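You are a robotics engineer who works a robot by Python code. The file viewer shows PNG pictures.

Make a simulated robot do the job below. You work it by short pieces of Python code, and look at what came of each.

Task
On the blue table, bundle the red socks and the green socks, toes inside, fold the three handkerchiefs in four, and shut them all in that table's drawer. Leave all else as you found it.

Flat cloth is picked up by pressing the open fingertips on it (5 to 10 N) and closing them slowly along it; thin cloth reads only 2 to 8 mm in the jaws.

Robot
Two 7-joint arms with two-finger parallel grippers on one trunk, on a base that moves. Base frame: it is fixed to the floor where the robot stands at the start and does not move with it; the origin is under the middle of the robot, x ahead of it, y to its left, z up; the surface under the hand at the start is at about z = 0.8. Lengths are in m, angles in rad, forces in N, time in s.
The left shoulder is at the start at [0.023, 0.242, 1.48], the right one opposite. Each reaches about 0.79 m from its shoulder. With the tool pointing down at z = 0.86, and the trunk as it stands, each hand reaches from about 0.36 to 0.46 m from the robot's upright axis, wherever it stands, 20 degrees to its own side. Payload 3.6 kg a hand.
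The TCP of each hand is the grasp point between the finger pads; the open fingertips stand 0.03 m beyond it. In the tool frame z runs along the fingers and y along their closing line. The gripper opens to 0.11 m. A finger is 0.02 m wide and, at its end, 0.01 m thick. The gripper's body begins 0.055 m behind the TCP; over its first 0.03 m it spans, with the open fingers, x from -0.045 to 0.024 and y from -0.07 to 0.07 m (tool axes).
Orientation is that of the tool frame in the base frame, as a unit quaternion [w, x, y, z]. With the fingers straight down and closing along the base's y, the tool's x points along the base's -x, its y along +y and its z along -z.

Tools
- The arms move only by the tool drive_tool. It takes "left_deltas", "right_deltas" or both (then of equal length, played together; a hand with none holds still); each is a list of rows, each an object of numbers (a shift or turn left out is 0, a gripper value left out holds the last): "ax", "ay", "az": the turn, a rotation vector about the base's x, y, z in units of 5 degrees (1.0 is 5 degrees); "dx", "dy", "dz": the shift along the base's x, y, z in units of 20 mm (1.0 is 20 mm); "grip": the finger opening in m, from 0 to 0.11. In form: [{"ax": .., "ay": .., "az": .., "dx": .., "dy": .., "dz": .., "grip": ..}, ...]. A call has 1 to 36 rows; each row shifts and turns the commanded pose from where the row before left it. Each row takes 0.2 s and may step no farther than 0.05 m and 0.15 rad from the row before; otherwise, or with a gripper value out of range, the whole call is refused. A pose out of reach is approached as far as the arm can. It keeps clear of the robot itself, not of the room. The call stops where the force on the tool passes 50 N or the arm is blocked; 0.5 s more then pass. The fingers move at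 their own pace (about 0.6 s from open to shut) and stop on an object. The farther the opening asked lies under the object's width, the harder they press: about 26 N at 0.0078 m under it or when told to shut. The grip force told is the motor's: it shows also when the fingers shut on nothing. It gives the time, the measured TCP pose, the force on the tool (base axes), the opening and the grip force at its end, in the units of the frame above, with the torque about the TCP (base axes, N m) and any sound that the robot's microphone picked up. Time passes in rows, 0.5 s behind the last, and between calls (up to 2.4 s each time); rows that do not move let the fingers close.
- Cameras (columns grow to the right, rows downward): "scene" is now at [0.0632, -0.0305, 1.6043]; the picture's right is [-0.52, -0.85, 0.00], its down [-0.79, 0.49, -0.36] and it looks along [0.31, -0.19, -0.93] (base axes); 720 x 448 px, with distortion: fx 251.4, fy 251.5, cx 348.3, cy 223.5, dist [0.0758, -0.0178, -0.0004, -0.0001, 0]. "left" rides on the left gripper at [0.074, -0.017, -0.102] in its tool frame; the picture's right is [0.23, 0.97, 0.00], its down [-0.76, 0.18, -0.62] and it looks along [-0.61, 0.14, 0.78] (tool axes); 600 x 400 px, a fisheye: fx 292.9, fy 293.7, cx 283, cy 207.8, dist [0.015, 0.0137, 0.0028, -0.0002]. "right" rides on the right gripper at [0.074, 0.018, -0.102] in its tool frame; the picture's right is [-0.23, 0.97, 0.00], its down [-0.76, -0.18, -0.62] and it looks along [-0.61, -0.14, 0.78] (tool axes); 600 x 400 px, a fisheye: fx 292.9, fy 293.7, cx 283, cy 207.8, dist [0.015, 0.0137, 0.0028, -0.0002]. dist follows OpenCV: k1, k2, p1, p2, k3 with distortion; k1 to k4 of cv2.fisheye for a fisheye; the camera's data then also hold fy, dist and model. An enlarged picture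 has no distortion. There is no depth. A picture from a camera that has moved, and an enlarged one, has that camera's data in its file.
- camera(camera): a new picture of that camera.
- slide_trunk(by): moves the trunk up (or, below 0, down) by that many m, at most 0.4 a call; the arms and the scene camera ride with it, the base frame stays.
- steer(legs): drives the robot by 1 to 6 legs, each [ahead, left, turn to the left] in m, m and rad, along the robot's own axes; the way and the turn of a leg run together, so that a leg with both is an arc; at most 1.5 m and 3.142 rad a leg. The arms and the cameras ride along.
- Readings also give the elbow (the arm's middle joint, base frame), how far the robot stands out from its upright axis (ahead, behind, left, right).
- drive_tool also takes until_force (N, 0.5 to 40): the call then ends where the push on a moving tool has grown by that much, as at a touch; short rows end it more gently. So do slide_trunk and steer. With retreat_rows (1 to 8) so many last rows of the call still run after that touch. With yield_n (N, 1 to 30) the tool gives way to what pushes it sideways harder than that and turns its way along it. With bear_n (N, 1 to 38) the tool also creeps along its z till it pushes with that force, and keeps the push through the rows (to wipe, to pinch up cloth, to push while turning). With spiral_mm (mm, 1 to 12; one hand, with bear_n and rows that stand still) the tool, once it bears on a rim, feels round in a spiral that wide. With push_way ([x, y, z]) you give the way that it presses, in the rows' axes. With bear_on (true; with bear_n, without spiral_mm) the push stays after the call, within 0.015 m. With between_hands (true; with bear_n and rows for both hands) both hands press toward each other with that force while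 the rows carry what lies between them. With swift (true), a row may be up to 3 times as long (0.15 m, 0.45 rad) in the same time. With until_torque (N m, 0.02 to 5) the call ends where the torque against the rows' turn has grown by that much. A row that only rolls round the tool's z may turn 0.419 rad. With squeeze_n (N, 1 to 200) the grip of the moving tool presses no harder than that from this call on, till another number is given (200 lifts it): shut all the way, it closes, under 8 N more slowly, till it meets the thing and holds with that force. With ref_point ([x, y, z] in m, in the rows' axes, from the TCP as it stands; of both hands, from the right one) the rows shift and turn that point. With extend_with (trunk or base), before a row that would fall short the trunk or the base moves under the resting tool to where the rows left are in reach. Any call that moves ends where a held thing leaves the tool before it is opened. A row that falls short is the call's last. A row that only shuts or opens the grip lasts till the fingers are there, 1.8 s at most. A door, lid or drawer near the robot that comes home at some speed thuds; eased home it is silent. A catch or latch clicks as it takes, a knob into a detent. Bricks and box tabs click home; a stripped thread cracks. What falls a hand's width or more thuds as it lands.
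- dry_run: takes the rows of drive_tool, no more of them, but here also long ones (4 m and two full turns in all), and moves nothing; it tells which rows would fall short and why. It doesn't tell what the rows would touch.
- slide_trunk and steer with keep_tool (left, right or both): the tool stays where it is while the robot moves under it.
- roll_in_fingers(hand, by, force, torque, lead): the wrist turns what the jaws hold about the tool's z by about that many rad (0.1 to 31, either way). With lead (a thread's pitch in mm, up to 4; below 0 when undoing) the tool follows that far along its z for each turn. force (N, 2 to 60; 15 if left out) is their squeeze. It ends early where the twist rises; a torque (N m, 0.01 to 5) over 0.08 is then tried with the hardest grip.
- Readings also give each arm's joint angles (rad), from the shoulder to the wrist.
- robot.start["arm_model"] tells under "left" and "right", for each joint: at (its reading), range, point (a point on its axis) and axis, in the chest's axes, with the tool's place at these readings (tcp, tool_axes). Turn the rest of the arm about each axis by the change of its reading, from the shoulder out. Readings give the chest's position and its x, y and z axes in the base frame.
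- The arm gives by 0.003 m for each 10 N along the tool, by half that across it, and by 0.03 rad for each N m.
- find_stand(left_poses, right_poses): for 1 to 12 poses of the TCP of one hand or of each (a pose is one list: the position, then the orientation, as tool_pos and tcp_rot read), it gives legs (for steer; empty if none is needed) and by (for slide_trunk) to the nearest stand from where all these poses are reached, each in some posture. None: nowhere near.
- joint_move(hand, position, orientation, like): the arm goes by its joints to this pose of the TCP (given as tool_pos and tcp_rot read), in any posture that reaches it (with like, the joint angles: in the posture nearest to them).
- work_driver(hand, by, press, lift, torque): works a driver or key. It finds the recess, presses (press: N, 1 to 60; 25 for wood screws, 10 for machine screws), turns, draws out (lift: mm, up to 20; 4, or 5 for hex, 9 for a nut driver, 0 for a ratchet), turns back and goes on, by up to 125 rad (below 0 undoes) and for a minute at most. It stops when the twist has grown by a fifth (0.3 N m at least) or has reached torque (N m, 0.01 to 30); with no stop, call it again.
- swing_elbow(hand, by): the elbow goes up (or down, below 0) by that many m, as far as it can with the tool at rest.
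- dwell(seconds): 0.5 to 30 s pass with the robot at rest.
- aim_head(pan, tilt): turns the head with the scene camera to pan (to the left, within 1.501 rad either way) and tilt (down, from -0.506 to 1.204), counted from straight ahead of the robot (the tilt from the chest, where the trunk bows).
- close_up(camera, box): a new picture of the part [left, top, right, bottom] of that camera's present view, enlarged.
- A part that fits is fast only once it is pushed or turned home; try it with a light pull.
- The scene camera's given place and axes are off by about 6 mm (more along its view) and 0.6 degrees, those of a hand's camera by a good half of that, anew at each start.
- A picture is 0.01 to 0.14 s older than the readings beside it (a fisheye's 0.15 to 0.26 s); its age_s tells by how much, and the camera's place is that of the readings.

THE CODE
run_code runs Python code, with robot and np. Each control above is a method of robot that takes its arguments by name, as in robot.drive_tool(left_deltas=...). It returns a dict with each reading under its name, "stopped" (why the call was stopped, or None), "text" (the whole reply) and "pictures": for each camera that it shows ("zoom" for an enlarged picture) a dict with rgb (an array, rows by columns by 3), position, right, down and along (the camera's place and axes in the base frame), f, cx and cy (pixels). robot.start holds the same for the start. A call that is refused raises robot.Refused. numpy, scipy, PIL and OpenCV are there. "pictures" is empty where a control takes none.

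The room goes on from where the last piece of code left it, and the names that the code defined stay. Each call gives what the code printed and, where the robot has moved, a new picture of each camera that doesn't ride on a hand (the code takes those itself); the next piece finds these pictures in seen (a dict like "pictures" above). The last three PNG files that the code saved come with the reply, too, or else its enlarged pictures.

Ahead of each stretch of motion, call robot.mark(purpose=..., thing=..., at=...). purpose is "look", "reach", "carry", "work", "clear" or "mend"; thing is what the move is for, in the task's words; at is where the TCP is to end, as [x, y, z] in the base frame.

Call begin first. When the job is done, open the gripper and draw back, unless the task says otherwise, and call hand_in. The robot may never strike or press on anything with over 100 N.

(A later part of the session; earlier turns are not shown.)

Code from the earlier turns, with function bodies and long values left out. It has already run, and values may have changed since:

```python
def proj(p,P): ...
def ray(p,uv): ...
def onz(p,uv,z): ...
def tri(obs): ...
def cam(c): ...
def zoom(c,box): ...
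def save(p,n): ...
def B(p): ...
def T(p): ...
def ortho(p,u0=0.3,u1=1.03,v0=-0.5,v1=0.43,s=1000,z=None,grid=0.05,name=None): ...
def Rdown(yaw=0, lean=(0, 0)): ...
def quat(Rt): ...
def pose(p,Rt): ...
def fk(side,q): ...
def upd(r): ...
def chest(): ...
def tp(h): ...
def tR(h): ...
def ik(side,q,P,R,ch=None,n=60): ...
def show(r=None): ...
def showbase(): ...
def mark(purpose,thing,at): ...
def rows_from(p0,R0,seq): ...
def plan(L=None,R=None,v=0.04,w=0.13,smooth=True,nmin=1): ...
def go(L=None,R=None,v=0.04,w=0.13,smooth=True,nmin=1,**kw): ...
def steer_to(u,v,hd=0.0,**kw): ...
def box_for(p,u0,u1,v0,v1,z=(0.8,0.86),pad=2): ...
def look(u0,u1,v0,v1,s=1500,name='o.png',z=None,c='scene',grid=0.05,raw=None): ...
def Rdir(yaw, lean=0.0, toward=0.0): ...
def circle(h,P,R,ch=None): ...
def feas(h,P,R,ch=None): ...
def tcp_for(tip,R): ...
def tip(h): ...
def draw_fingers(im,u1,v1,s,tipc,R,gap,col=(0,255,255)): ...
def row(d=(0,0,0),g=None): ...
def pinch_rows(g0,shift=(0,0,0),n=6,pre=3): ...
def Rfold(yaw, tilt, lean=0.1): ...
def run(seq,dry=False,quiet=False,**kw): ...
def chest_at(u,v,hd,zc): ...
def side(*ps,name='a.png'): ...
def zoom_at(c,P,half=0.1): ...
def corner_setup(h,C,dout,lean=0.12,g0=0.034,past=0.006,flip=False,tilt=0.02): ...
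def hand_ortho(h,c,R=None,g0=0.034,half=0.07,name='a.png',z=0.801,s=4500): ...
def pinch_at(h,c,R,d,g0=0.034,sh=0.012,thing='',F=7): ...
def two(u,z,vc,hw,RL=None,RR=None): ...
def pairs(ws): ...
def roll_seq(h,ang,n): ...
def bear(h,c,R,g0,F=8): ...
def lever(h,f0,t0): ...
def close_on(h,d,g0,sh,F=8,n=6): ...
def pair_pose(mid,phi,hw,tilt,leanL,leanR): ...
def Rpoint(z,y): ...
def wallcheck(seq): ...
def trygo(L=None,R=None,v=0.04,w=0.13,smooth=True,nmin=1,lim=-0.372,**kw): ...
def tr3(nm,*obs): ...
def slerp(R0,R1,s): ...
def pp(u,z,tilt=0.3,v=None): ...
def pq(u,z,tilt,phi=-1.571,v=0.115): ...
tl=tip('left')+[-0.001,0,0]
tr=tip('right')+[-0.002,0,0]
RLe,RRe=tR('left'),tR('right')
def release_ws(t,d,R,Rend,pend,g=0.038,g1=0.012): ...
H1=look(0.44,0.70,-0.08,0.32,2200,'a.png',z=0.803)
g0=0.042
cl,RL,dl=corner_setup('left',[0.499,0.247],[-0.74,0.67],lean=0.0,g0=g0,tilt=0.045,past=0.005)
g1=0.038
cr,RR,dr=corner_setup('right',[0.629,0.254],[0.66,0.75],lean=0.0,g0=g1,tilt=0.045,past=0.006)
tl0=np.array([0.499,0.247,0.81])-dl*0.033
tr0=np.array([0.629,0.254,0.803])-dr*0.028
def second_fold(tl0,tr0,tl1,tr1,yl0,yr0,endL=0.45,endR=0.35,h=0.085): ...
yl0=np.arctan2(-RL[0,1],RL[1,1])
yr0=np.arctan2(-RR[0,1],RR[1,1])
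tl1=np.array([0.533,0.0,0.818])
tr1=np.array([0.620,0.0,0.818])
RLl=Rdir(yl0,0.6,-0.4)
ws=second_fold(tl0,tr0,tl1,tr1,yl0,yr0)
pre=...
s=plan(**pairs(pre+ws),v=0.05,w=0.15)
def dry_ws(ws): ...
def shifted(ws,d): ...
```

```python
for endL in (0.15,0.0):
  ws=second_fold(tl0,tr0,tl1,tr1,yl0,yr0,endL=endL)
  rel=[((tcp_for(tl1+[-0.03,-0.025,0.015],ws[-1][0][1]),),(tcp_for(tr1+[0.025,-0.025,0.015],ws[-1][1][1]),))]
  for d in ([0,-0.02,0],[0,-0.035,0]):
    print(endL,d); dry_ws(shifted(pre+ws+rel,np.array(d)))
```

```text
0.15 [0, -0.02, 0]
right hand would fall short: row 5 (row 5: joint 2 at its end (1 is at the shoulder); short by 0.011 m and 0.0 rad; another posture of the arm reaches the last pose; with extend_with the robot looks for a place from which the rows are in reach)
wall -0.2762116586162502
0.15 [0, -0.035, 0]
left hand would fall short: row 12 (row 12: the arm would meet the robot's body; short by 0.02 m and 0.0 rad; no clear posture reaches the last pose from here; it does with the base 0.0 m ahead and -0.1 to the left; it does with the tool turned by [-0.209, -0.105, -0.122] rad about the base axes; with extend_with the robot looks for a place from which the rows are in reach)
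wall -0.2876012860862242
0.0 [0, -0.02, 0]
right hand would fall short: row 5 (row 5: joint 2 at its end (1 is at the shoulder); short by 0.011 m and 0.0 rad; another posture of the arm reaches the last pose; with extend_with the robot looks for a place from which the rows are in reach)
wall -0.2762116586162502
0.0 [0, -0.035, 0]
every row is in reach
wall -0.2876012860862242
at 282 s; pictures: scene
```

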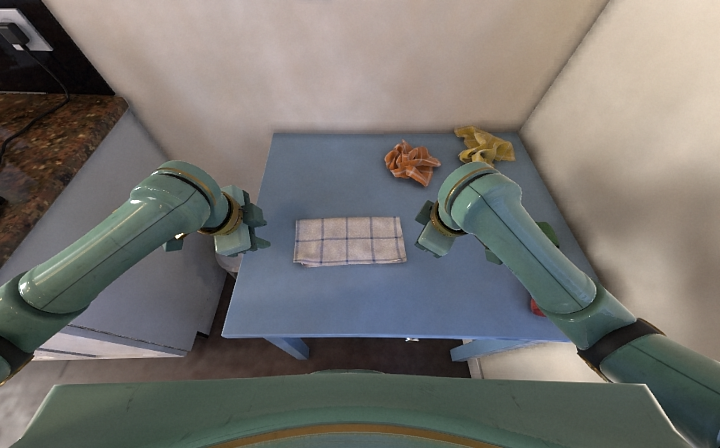

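```python
mark('reach','white handkerchief',tcp_for(cl,RL))
steer_to(0.124,0.153,0)
r=trygo(L=[(tcp_for(cl+[0,0.02,0.07],RL),Rdir(0.2),g0),(tcp_for(cl+[0,0,0.035],RL),RL)],R=[([0.58,0.01,0.93],Rdir(2.0),g1),([0.60,0.03,0.93],RR)],w=0.145)
hand_ortho('left',cl,RL,g0,half=0.06,s=5000,z=0.803); save(zoom('left',[160,40,420,240]),'l.png')
```

```text
left p [0.5225 0.3355 0.92  ] z [ 0.3  -0.18 -0.94] y [0.94 0.24 0.25] F [-0.1  0.   0.4] gap 0.0375 gf 0.0 elb [0.304 0.591 1.01 ] q [ 0.52  0.74 -0.7   2.26  1.4  -2.    0.3 ]
right p [ 0.5202 -0.0148  0.9203] z [ 0.29 -0.01 -0.96] y [-0.81  0.53 -0.25] F [0.  0.2 0. ] gap 0.0377 gf 0.1 elb [ 0.31  -0.218  0.969] q [ 0.49  0.49 -0.66  2.24  1.5  -2.56  0.89]
base [0.1236 0.1559] hd -0.003 out [0.44, 0.28, 0.51, 0.44] chest [0.1655 0.1552 1.227 ] bow [ 0.9935 -0.0038 -0.1142] [-0.34, 0.423] [0.002, 0.998]
dry 16 every row is in reach
left p [0.51   0.2363 0.8663] z [ 0.03 -0.03 -1.  ] y [-0.74  0.67 -0.04] F [ 0.   0.  -0.3] gap 0.0426 gf 0.1 elb [0.38  0.498 1.001] q [ 0.78  0.42 -1.08  1.93  1.6  -2.25  2.84]
right p [0.5999 0.0298 0.9301] z [-0.03 -0.03 -1.  ] y [-0.66 -0.75  0.05] F [-0.1  0.3  0.2] gap 0.0377 gf 0.0 elb [ 0.43  -0.184  1.055] q [ 1.03  0.39 -0.99  1.65  1.92 -2.45 -0.49]
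at 287 s; pictures: scene, a.png, l.png
```

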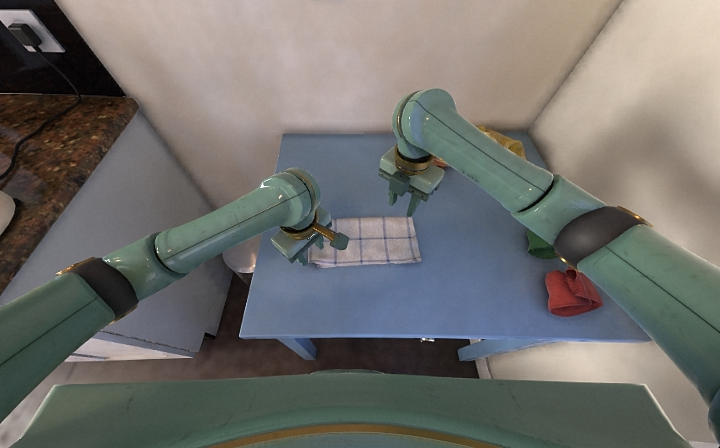

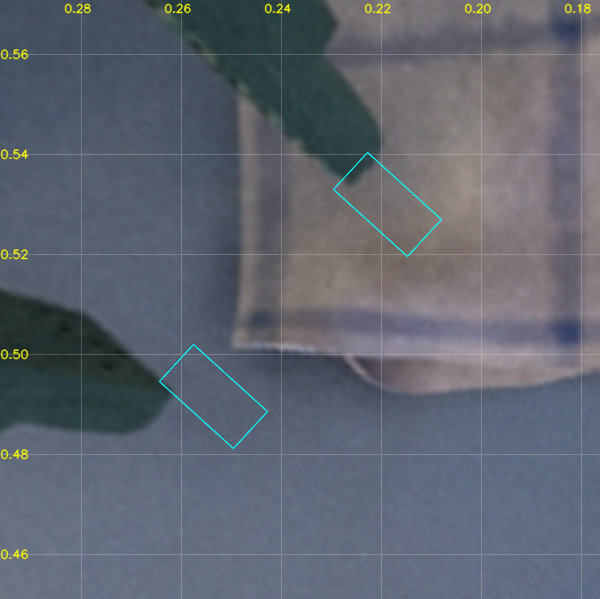

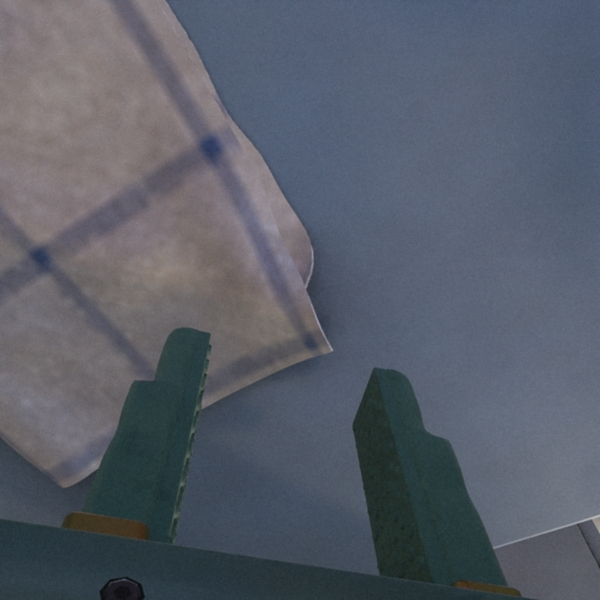

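```python
P=[0.508,0.236,0.808]
save(zoom_at('scene',P,0.035),'a.png'); side(zoom_at('left',P,0.03),zoom_at('right',P,0.05),name='b.png')
ortho(H1,0.47,0.55,0.19,0.28,8000,0.803,0.01,'c.png')
```

```text
at 287 s; pictures: a.png, b.png, c.png
```

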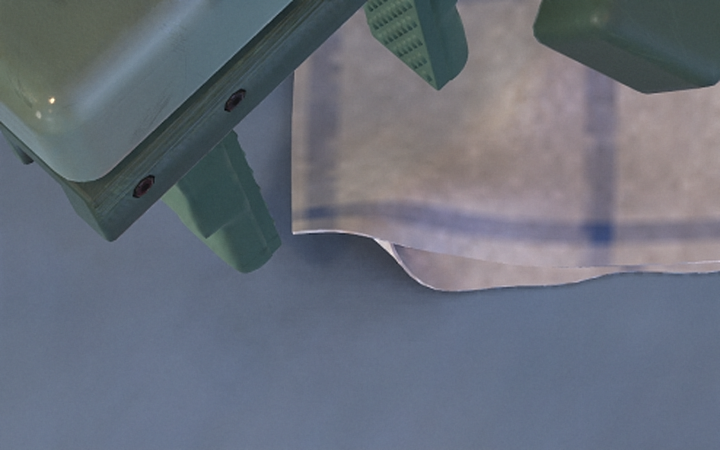

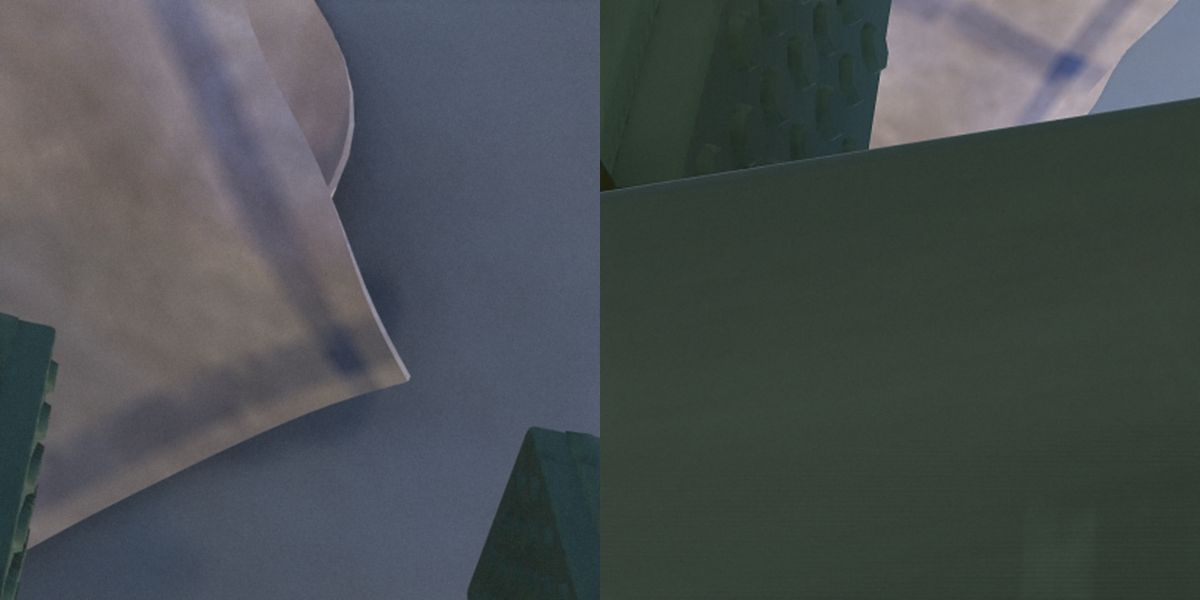

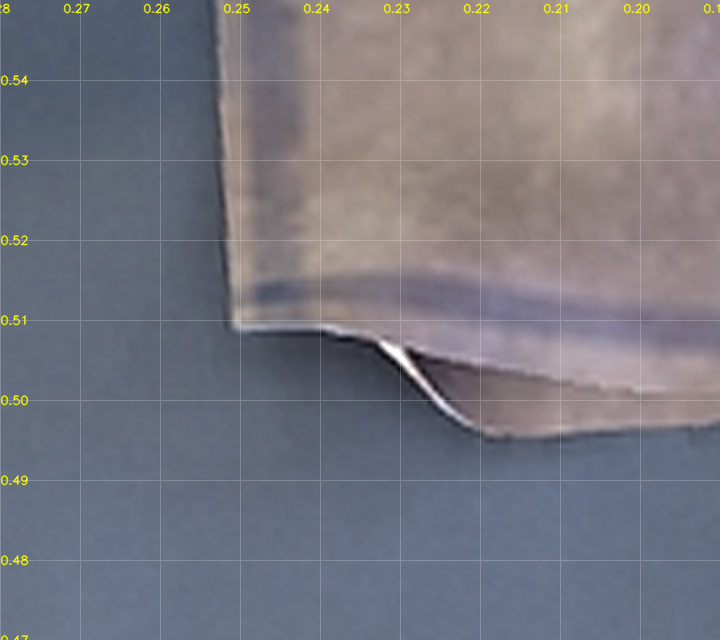

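```python
g0=0.032; cl=np.array([0.5035,0.2443,0.801])
go(L=[(tcp_for(cl+[0,0,0.024],RL),RL,g0)],v=0.012,quiet=True)
f0,t0,yy=bear('left',cl,RL,g0)
save(zoom('left',[190,70,400,220]),'l.png'); save(zoom_at('scene',P,0.035),'a.png')
```

```text
tip [0.5037 0.2436 0.7992] f [-1.7 -0.  -8.8] t [-0.135  0.064  0.018] lever y 0.015 x 0.013 ytilt -0.048
at 290 s; pictures: scene, l.png, a.png
```

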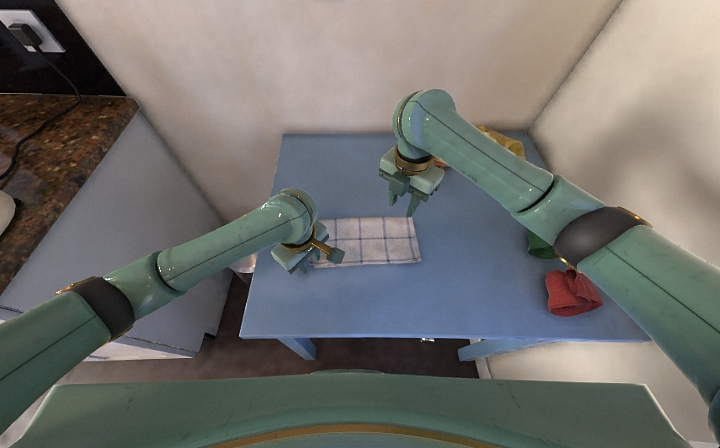

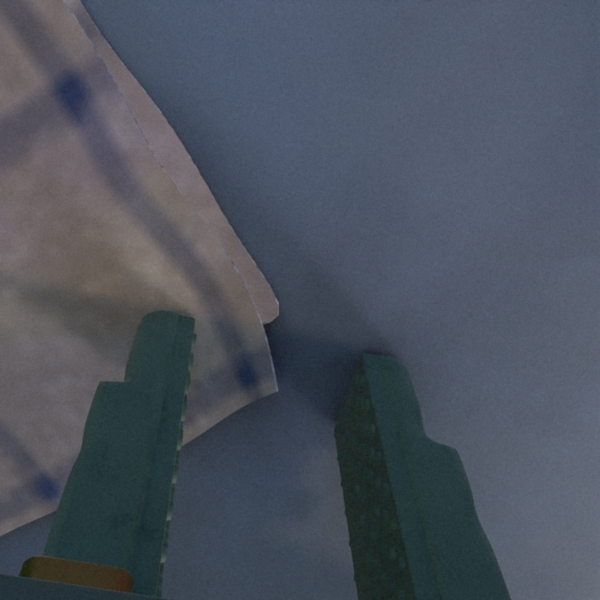

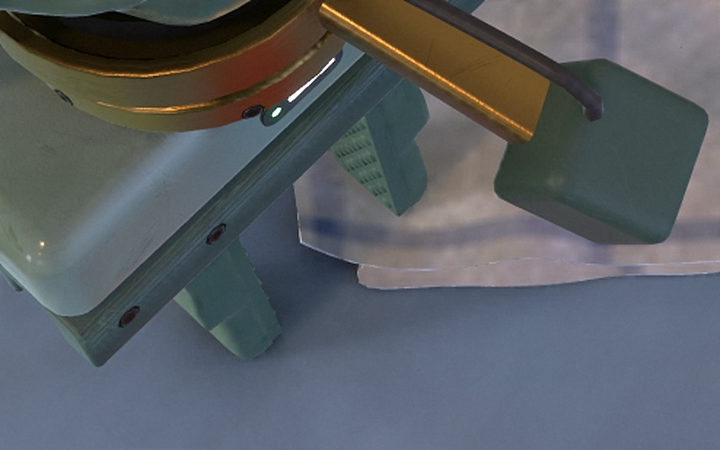

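```python
mark('mend','white handkerchief',tp('left'))
p=tp('left')
go(L=[(p+[0,0,0.016],),(p+[0,0,0.017]-dl*0.012,None,0.05)],v=0.012,quiet=True)
save(zoom('left',[170,60,420,230]),'l.png'); save(zoom_at('scene',P,0.035),'a.png')
```

```text
at 292 s; pictures: scene, l.png, a.png
```

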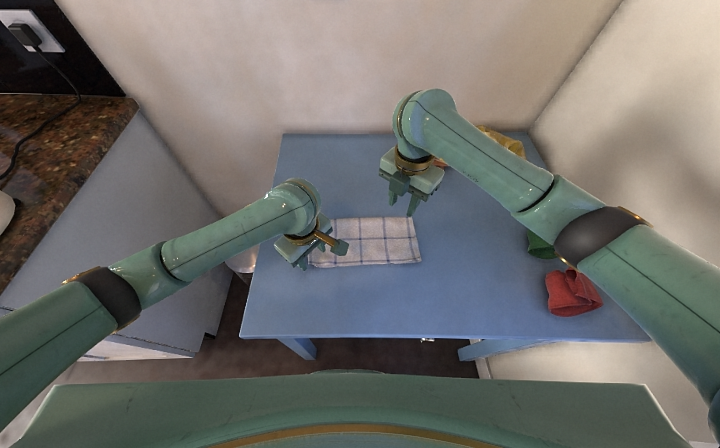

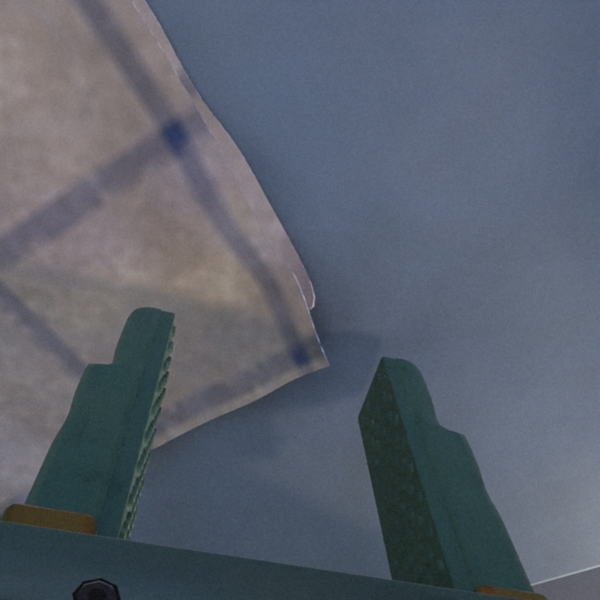

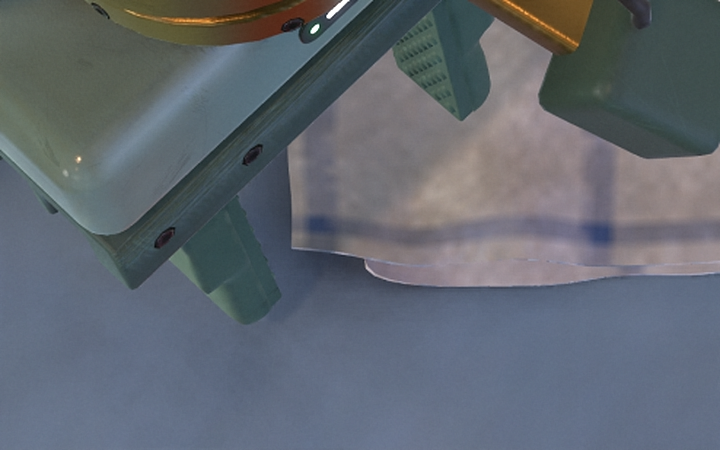

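```python
g0=0.041; cl=np.array([0.509,0.239,0.801])
mark('reach','white handkerchief',tcp_for(cl,RL))
f0,t0,yy=bear('left',cl,RL,g0)
mark('work','white handkerchief',tp('left')-dl*0.017)
close_on('left',dl,g0,0.017,n=7)
save(zoom('left',[190,70,400,220]),'l.png')
```

```text
tip [0.5087 0.2389 0.799 ] f [ 0.8  1.2 -7.6] t [-0.274  0.057  0.006] lever y 0.031 x 0.004 ytilt -0.040
left gap 0.0025 gf 5.9 tip [0.5217 0.2278 0.7993] None
at 296 s; pictures: scene, l.png
```

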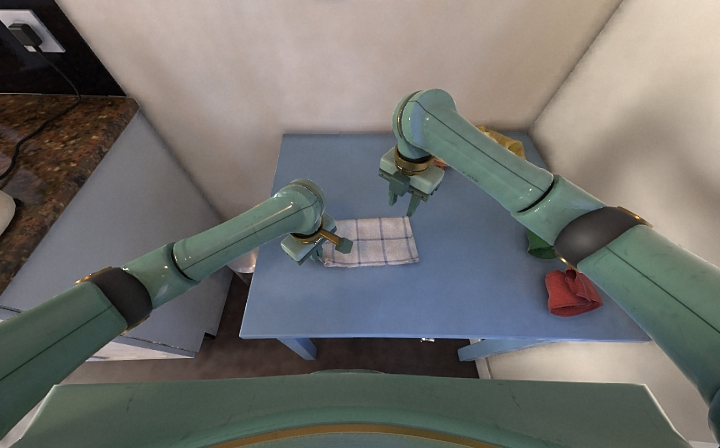

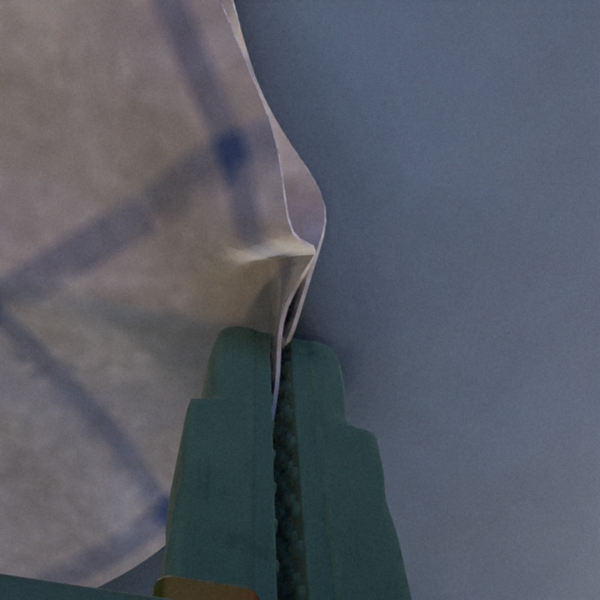

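```python
tl0=tip('left')+[0,0,0.011]; RLl=Rdir(yl0,0.6,-0.4)
mark('reach','white handkerchief',tcp_for(cr,RR))
Lw=[(tcp_for(tl0+[0,0,-0.004],RL),RL,0.0),(tcp_for(tl0,RLl),RLl),(None,)]
Rw=[(None,None,g1),(tcp_for(cr+[0,-0.13,0.085],RR),RR),(tcp_for(cr+[0,0,0.03],RR),)]
trygo(L=Lw,R=Rw,v=[0.01,0.03,0.03],w=0.11,smooth=False)
hand_ortho('right',cr,RR,g1,half=0.06,s=5000,z=0.803); save(zoom('left',[130,40,400,220]),'l.png'); save(cam('right'),'r.png')
```

```text
dry 12 every row is in reach
left p [0.5061 0.2344 0.8323] z [ 0.52 -0.22 -0.83] y [-0.59  0.61 -0.53] F [-0.  -0.2  0.1] gap 0.0025 gf 5.9 elb [0.295 0.543 0.971] q [ 0.48  0.57 -1.13  2.12  0.59 -1.56  2.55]
right p [0.6219 0.2446 0.8615] z [-0.03 -0.03 -1.  ] y [-0.66 -0.75  0.05] F [-0.  -0.1  0.1] gap 0.0377 gf 0.1 elb [0.433 0.039 1.083] q [ 1.11 -0.34 -1.06  0.69  1.34 -1.93 -0.9 ]
at 299 s; pictures: scene, a.png, l.png, r.png
```

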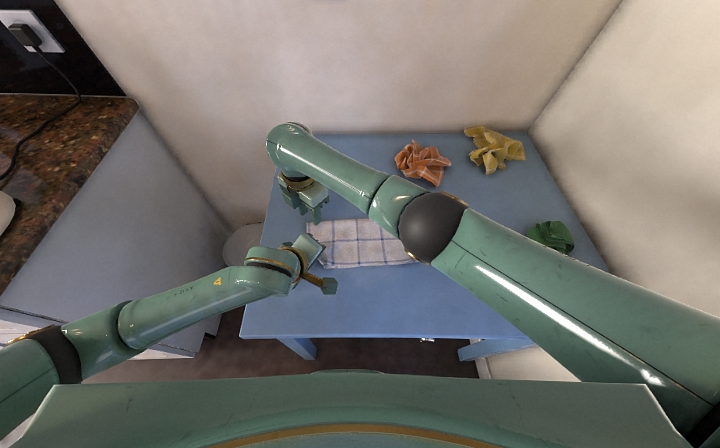

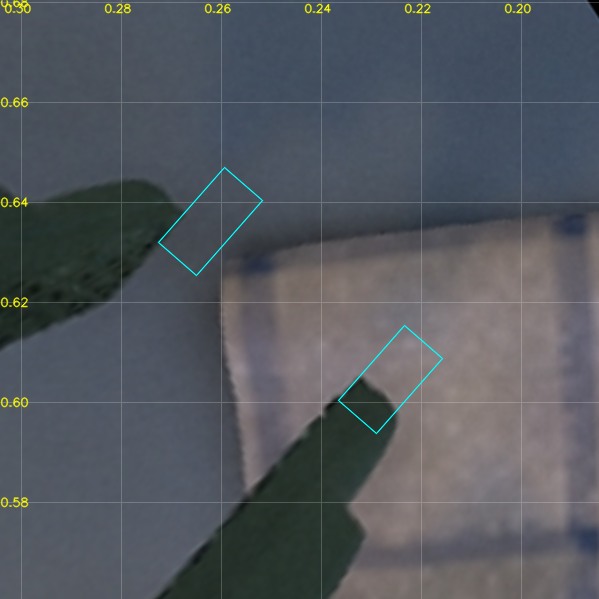

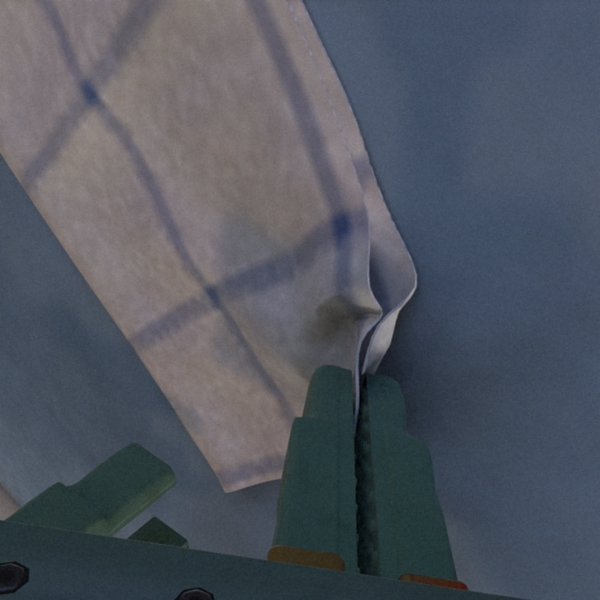

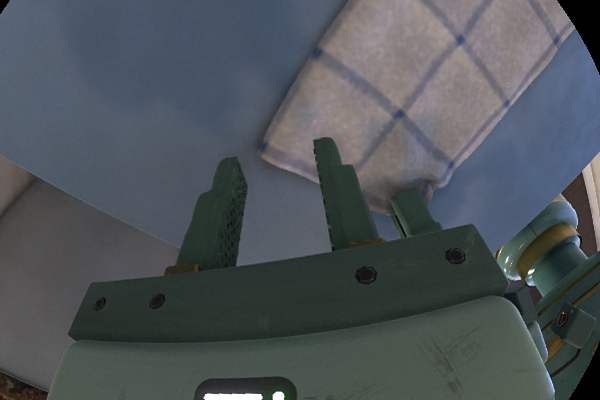

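```python
g1=0.034
cr,RR,dr=corner_setup('right',[0.628,0.2595],[0.66,0.75],lean=0.0,g0=g1,tilt=0.04,past=0.005)
r=go(R=[(tcp_for(cr+[0,0,-0.004],RR),RR)],dry=True)
if 'every row' in r['text']:
    f0,t0,yy=bear('right',cr,RR,g1)
    mark('work','white handkerchief',tp('right')-dr*0.014)
    close_on('right',dr,g1,0.014)
save(zoom('right',[170,70,400,220]),'r.png')
H1=look(0.44,0.70,-0.08,0.32,2200,'a.png',z=0.803)
```

```text
dry 1 every row is in reach
tip [0.6205 0.2517 0.7993] f [ 0.5  0.3 -5.9] t [ 0.008 -0.018 -0.001] lever y -0.003 x -0.006 ytilt 0.039
right gap 0.0023 gf 4.9 tip [0.6119 0.2425 0.8   ] None
at 304 s; pictures: scene, r.png, a.png
```

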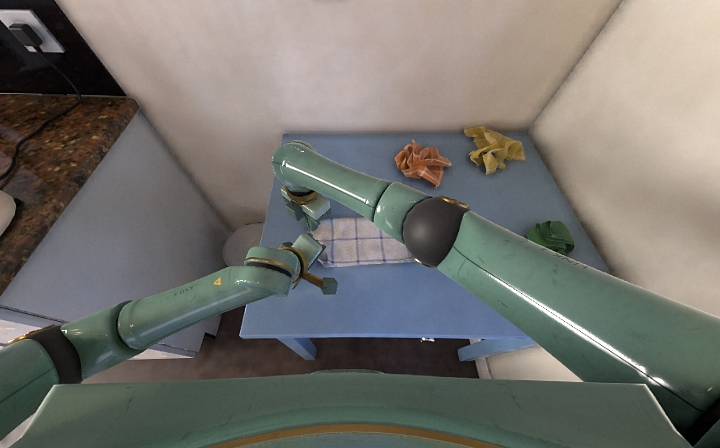

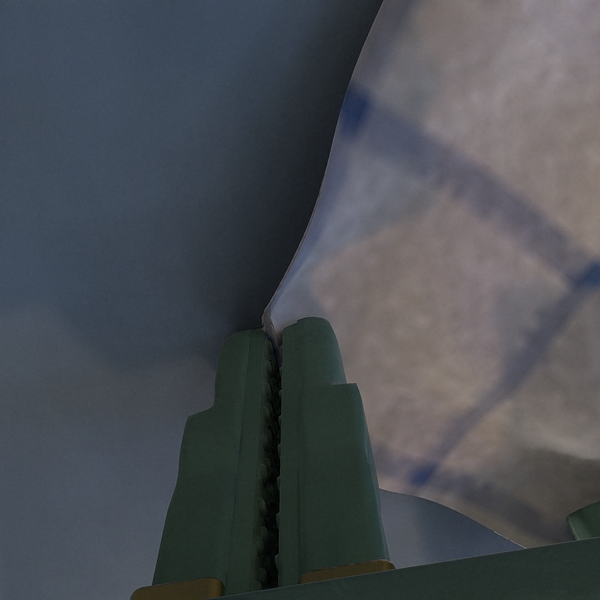

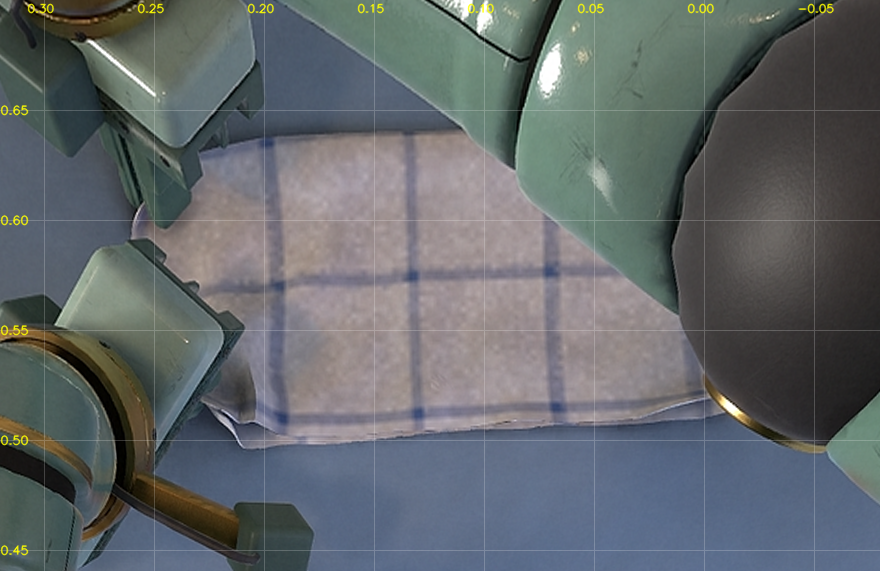

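```python
tl0=tip('left'); tr0=tip('right')+[0,0,0.005]
tl1=np.array([0.537,0.013,0.817]); tr1=np.array([0.626,0.009,0.816])
ws=second_fold(tl0,tr0,tl1,tr1,yl0,yr0,endL=0.0,h=0.09)
mark('work','white handkerchief',ws[-1][0][0])
r=trygo(**pairs(ws[:-1]),v=0.022,w=0.12)
H1=look(0.44,0.70,-0.08,0.22,2600,'a.png',z=0.803)
side(zoom('left',[130,10,520,270]),zoom('right',[60,10,450,270]),name='l.png')
```

```text
dry 18 every row is in reach
END ERROR 0.005
left p [0.5197 0.0184 0.8712] z [ 0.56 -0.01 -0.83] y [0.53 0.77 0.36] F [ 0.4 -0.2  0.2] gap 0.0025 gf 6.1 elb [0.417 0.309 1.032] q [ 0.99 -0.18 -1.59  1.49  0.97 -2.05  1.61]
right p [0.6288 0.0035 0.8713] z [-0.14  0.3  -0.94] y [ 0.7  -0.64 -0.31] F [-0.3 -0.   0.4] gap 0.0023 gf 4.2 elb [ 0.401 -0.19   1.023] q [ 0.87  0.4  -0.74  1.36  1.79 -2.08 -2.63]
at 308 s; pictures: scene, a.png, l.png
```

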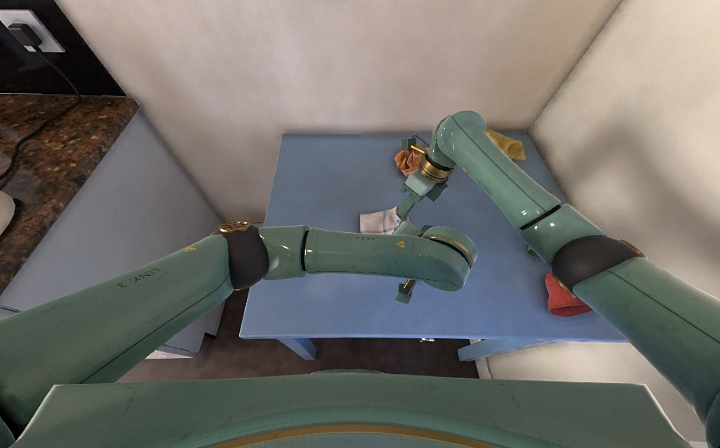

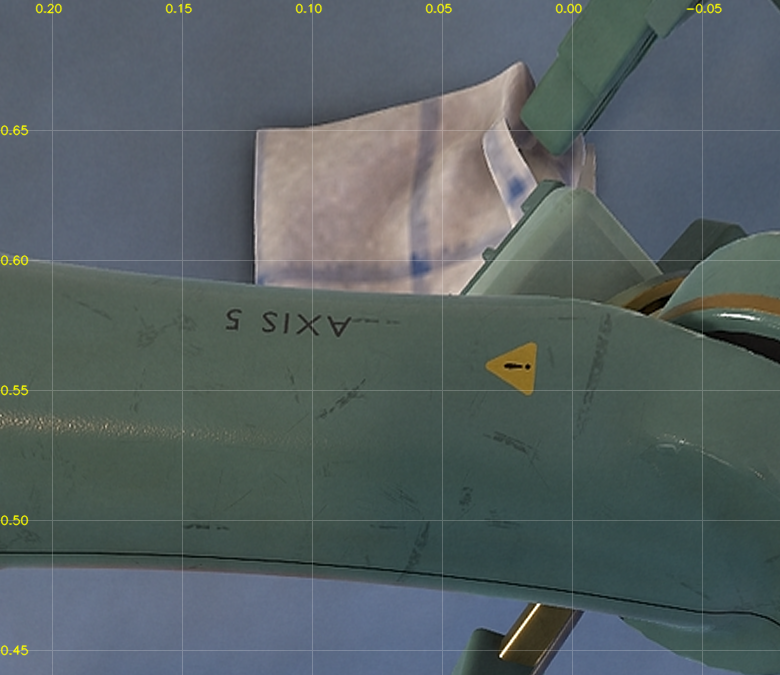

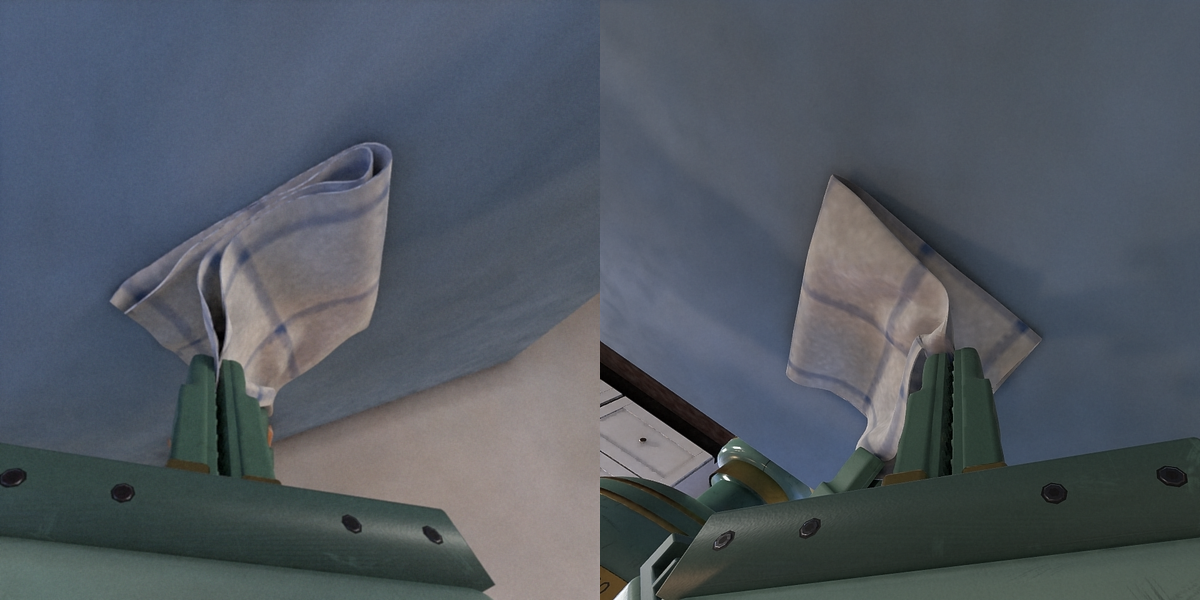

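```python
save(zoom_at('scene',[0.61,0.02,0.84],0.045),'a.png'); side(zoom('left',[240,90,380,230]),zoom('right',[190,80,340,230]),name='l.png')
print(tip('left'),tip('right'))
```

```text
[0.5366 0.0183 0.8464] [0.6246 0.0126 0.843 ]
at 308 s; pictures: a.png, l.png
```

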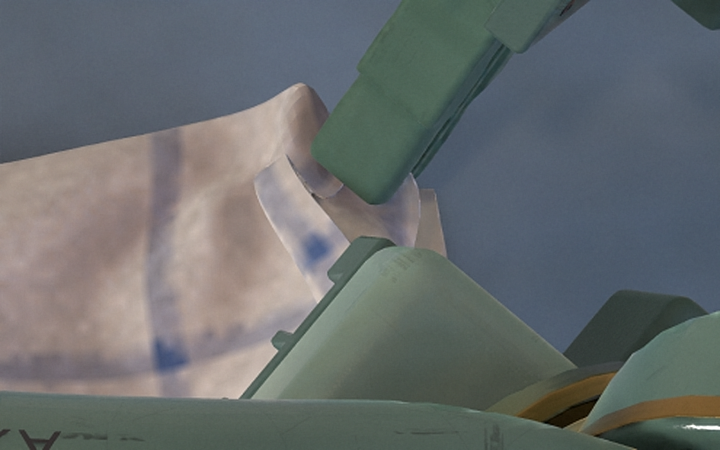

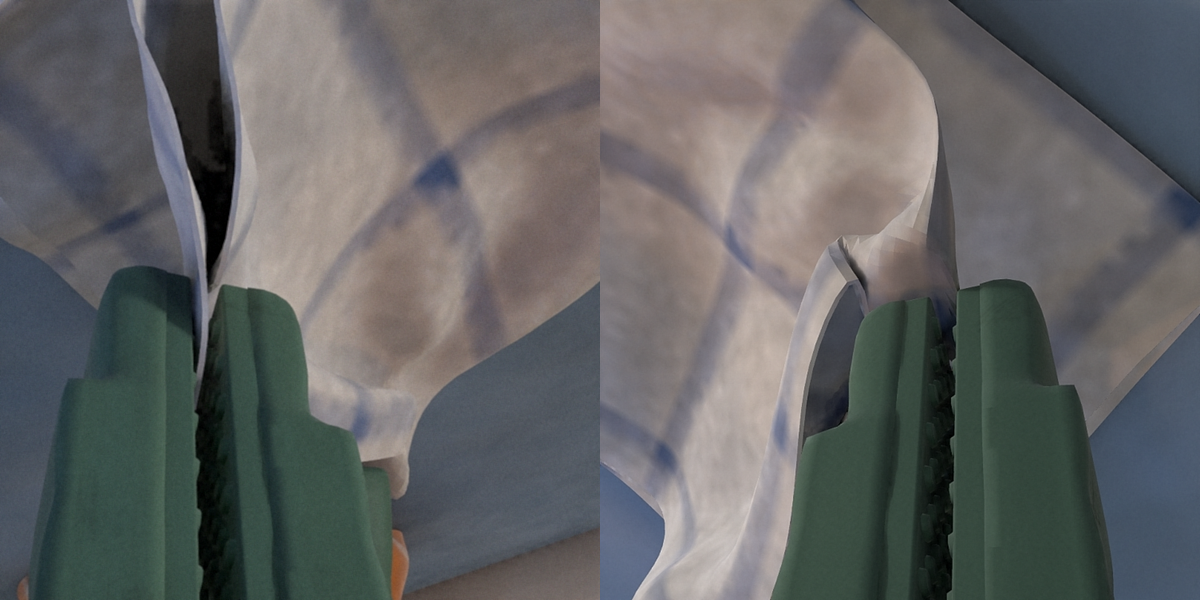

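```python
RLe,RRe=ws[-1][0][1],ws[-1][1][1]
tl1=np.array([0.533,0.012,0.818]); tr1=np.array([0.629,0.008,0.817])
go(L=[(tcp_for(tl1,RLe),RLe)],R=[(tcp_for(tr1,RRe),RRe)],v=0.008)
dl_=np.array([-0.65,-0.76,0]); dr_=np.array([0.55,-0.83,0])
Lw=release_ws(tl1,dl_,RLe,Rdir(-0.6,0.4,-0.2),[0.50,0.12,0.93]); Lw[3]=(tcp_for(tl1+dl_*0.03+[0,0,0.035],RLe),RLe,0.03)
Rw=release_ws(tr1,dr_,RRe,Rdir(3.4,0.1,1.5),[0.63,-0.09,0.93])
mark('clear','white handkerchief',[0.5,0.12,0.93])
r=trygo(L=Lw,R=Rw,v=[0.01,0.002,0.014,0.025,0.03])
H1=look(0.44,0.70,-0.08,0.22,2600,'a.png',z=0.805)
side(cam('left'),cam('right'),name='l.png')
```

```text
left p [0.5171 0.012  0.8428] z [ 0.57 -0.   -0.82] y [0.55 0.75 0.38] F [1.4 0.  0.2] gap 0.0025 gf 6.5 elb [0.413 0.301 1.03 ] q [ 0.99 -0.21 -1.66  1.4   0.92 -1.93  1.57]
right p [ 0.6334 -0.0006  0.8461] z [-0.14  0.31 -0.94] y [ 0.73 -0.61 -0.31] F [-1.5 -0.3  0.5] gap 0.0023 gf 4.3 elb [ 0.398 -0.183  1.016] q [ 0.84  0.37 -0.72  1.28  1.72 -2.02 -2.78]
dry 11 every row is in reach
left p [0.4989 0.1204 0.9305] z [ 0.38 -0.07 -0.92] y [0.53 0.83 0.15] F [-0.  -0.4 -0.2] gap 0.0297 gf 0.1 elb [0.426 0.412 1.024] q [ 0.96  0.15 -1.34  2.    1.39 -2.35  1.79]
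right p [ 0.6302 -0.091   0.9302] z [ 0.01  0.1  -0.99] y [ 0.26 -0.96 -0.09] F [-0.3 -0.3  0.1] gap 0.0382 gf 0.0 elb [ 0.387 -0.262  1.063] q [ 0.94  0.65 -0.79  1.62  1.83 -2.18 -1.97]
at 312 s; pictures: scene, a.png, l.png
```

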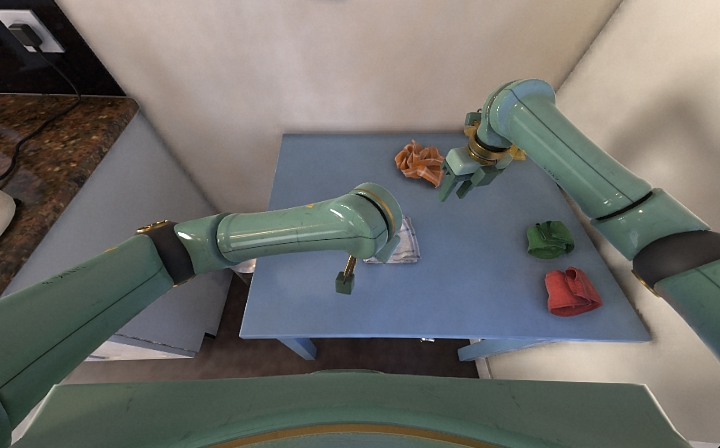

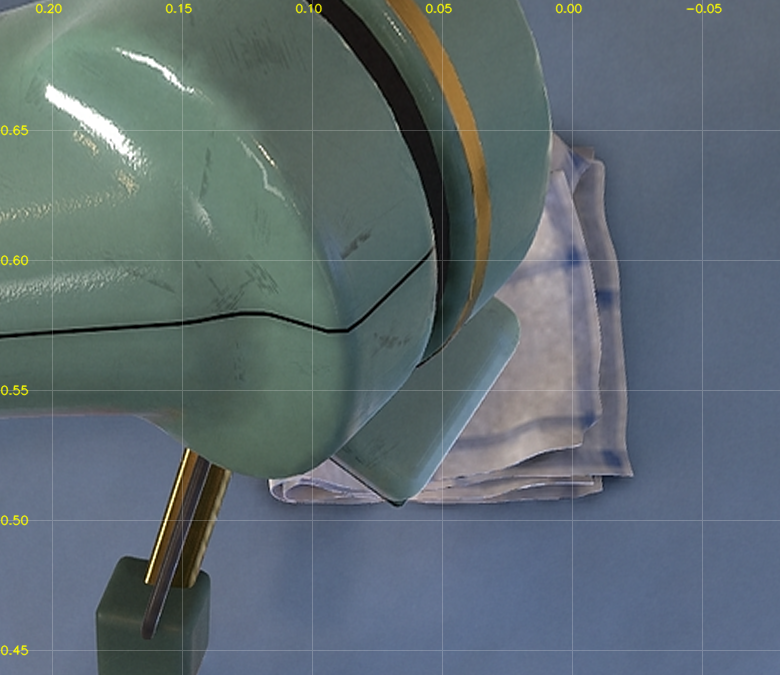

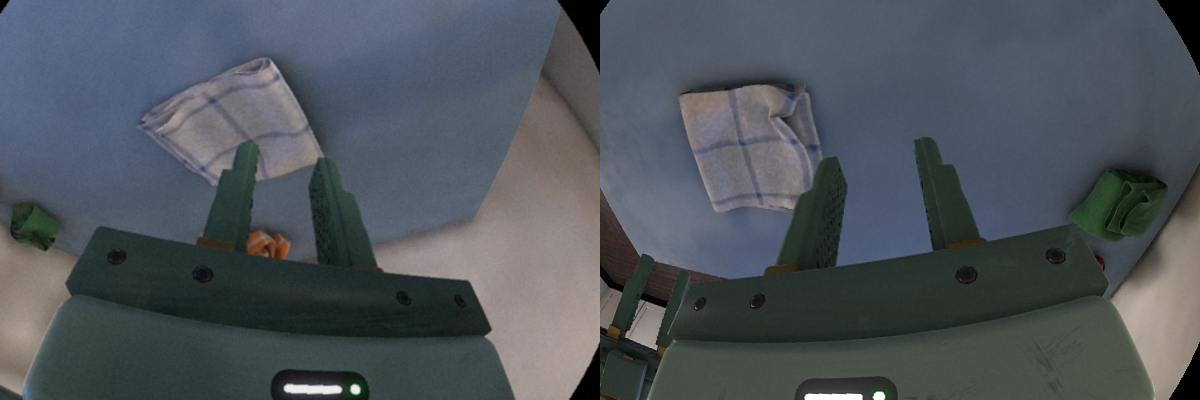

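```python
P=[0.575,0.055,0.805]
a=zoom_at('left',P,0.1); b=zoom_at('right',P,0.1); side(a,b,name='l.png')
side(ortho(a,0.48,0.68,-0.05,0.15,3000,0.808),ortho(b,0.48,0.68,-0.05,0.15,3000,0.808),name='a.png')
```

```text
at 312 s; pictures: l.png, a.png
```

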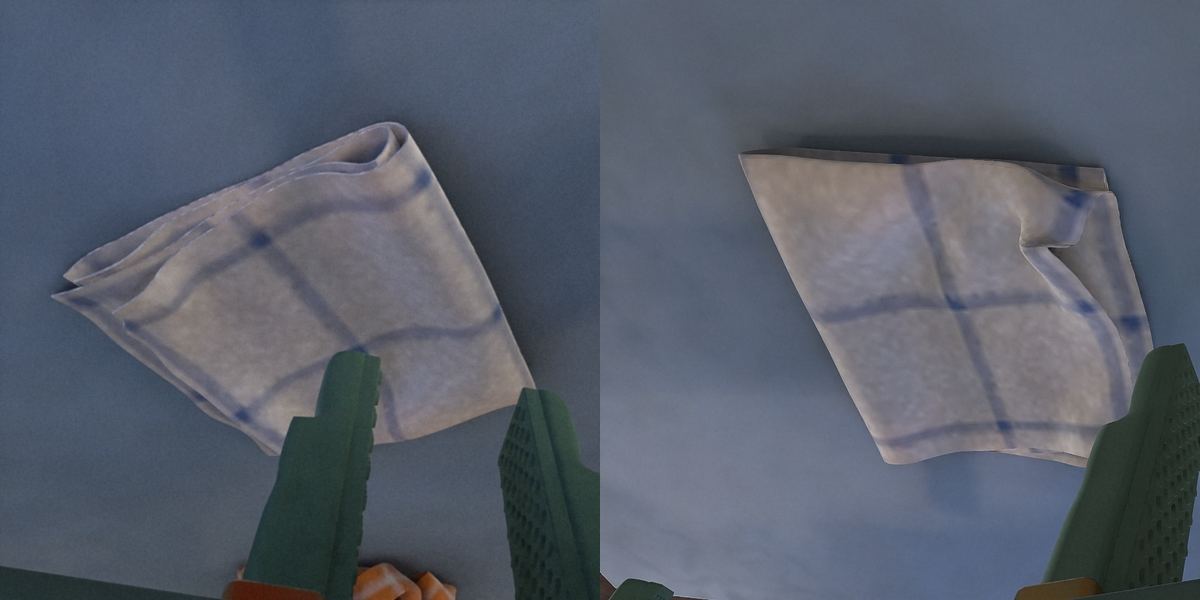

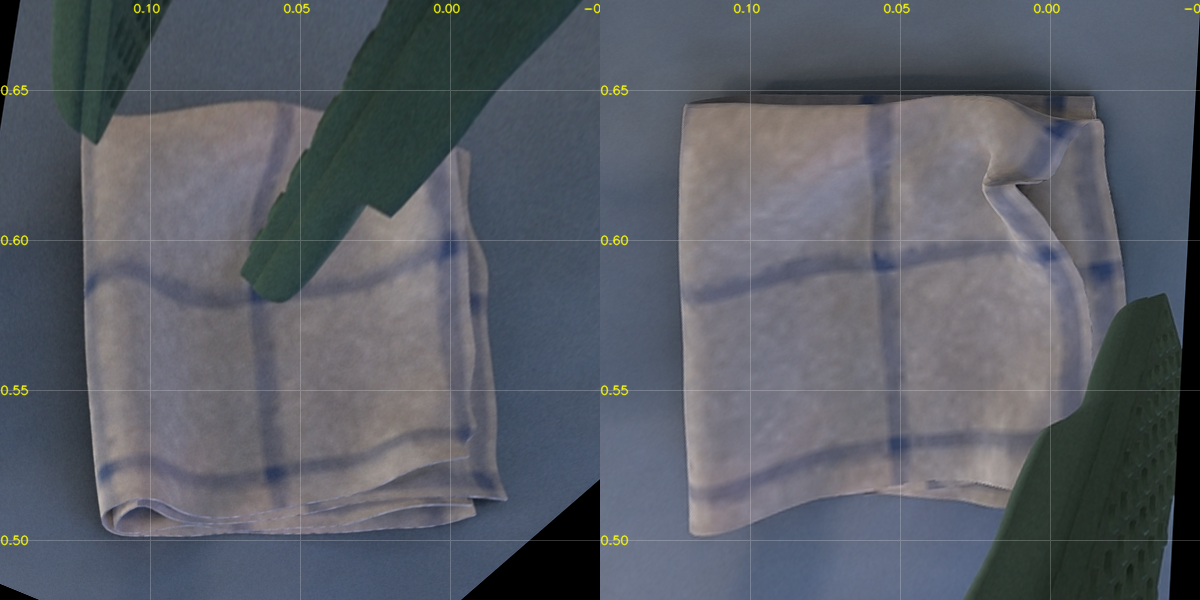

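```python
Rp=Rdir(1.571+0.03); c=np.array([0.572,0.140,0.8025])
mark('reach','white handkerchief',tcp_for(c,Rp))
Lw=[([0.52,0.26,0.94],Rdir(-0.3,0.3,-0.2),0.034),([0.55,0.36,0.94],Rdir(0.0,0.2,-0.2)),(None,)]
Rw=[([0.60,0.02,0.92],Rdir(2.4),0.08),(tcp_for(c+[0,0.003,0.04],Rp),Rp),(tcp_for(c,Rp),)]
r=trygo(L=Lw,R=Rw,v=[0.04,0.04,0.014],w=0.145)
print(tip('right'))
mark('carry','white handkerchief',tcp_for([0.572,-0.085,0.8025],Rp))
if r: trygo(R=[(tcp_for([0.572,0.07,0.8025],Rp),)],v=0.012)
save(cam('right'),'r.png'); H1=look(0.44,0.70,-0.14,0.2,2400,'a.png',z=0.805)
```

```text
dry 16 every row is in reach
left p [0.5501 0.3594 0.9395] z [ 0.19 -0.04 -0.98] y [ 0.01  1.   -0.03] F [ 0.  -0.5  0.2] gap 0.0336 gf 0.0 elb [0.36  0.606 1.07 ] q [ 0.88  0.81 -0.96  2.13  1.66 -2.08  1.77]
right p [0.5718 0.1411 0.8322] z [-0.01 -0.   -1.  ] y [-1.   -0.03  0.01] F [-0.  -0.2  0.2] gap 0.0796 gf 0.0 elb [ 0.429 -0.11   1.031] q [ 0.99  0.16 -1.26  1.42  1.52 -1.97  0.18]
[0.5717 0.141  0.8022]
dry 6 every row is in reach
left p [0.5501 0.3594 0.9394] z [ 0.19 -0.04 -0.98] y [ 0.01  1.   -0.03] F [-0.1 -0.4  0.1] gap 0.0336 gf 0.2 elb [0.36  0.606 1.07 ] q [ 0.88  0.81 -0.96  2.13  1.66 -2.08  1.77]
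right p [0.5718 0.0699 0.8319] z [-0. -0. -1.] y [-1.   -0.03  0.  ] F [-0.3 -0.   0.6] gap 0.0796 gf 0.0 elb [ 0.416 -0.174  1.032] q [ 0.96  0.36 -1.23  1.57  1.54 -1.96  0.11]
at 317 s; pictures: scene, r.png, a.png
```

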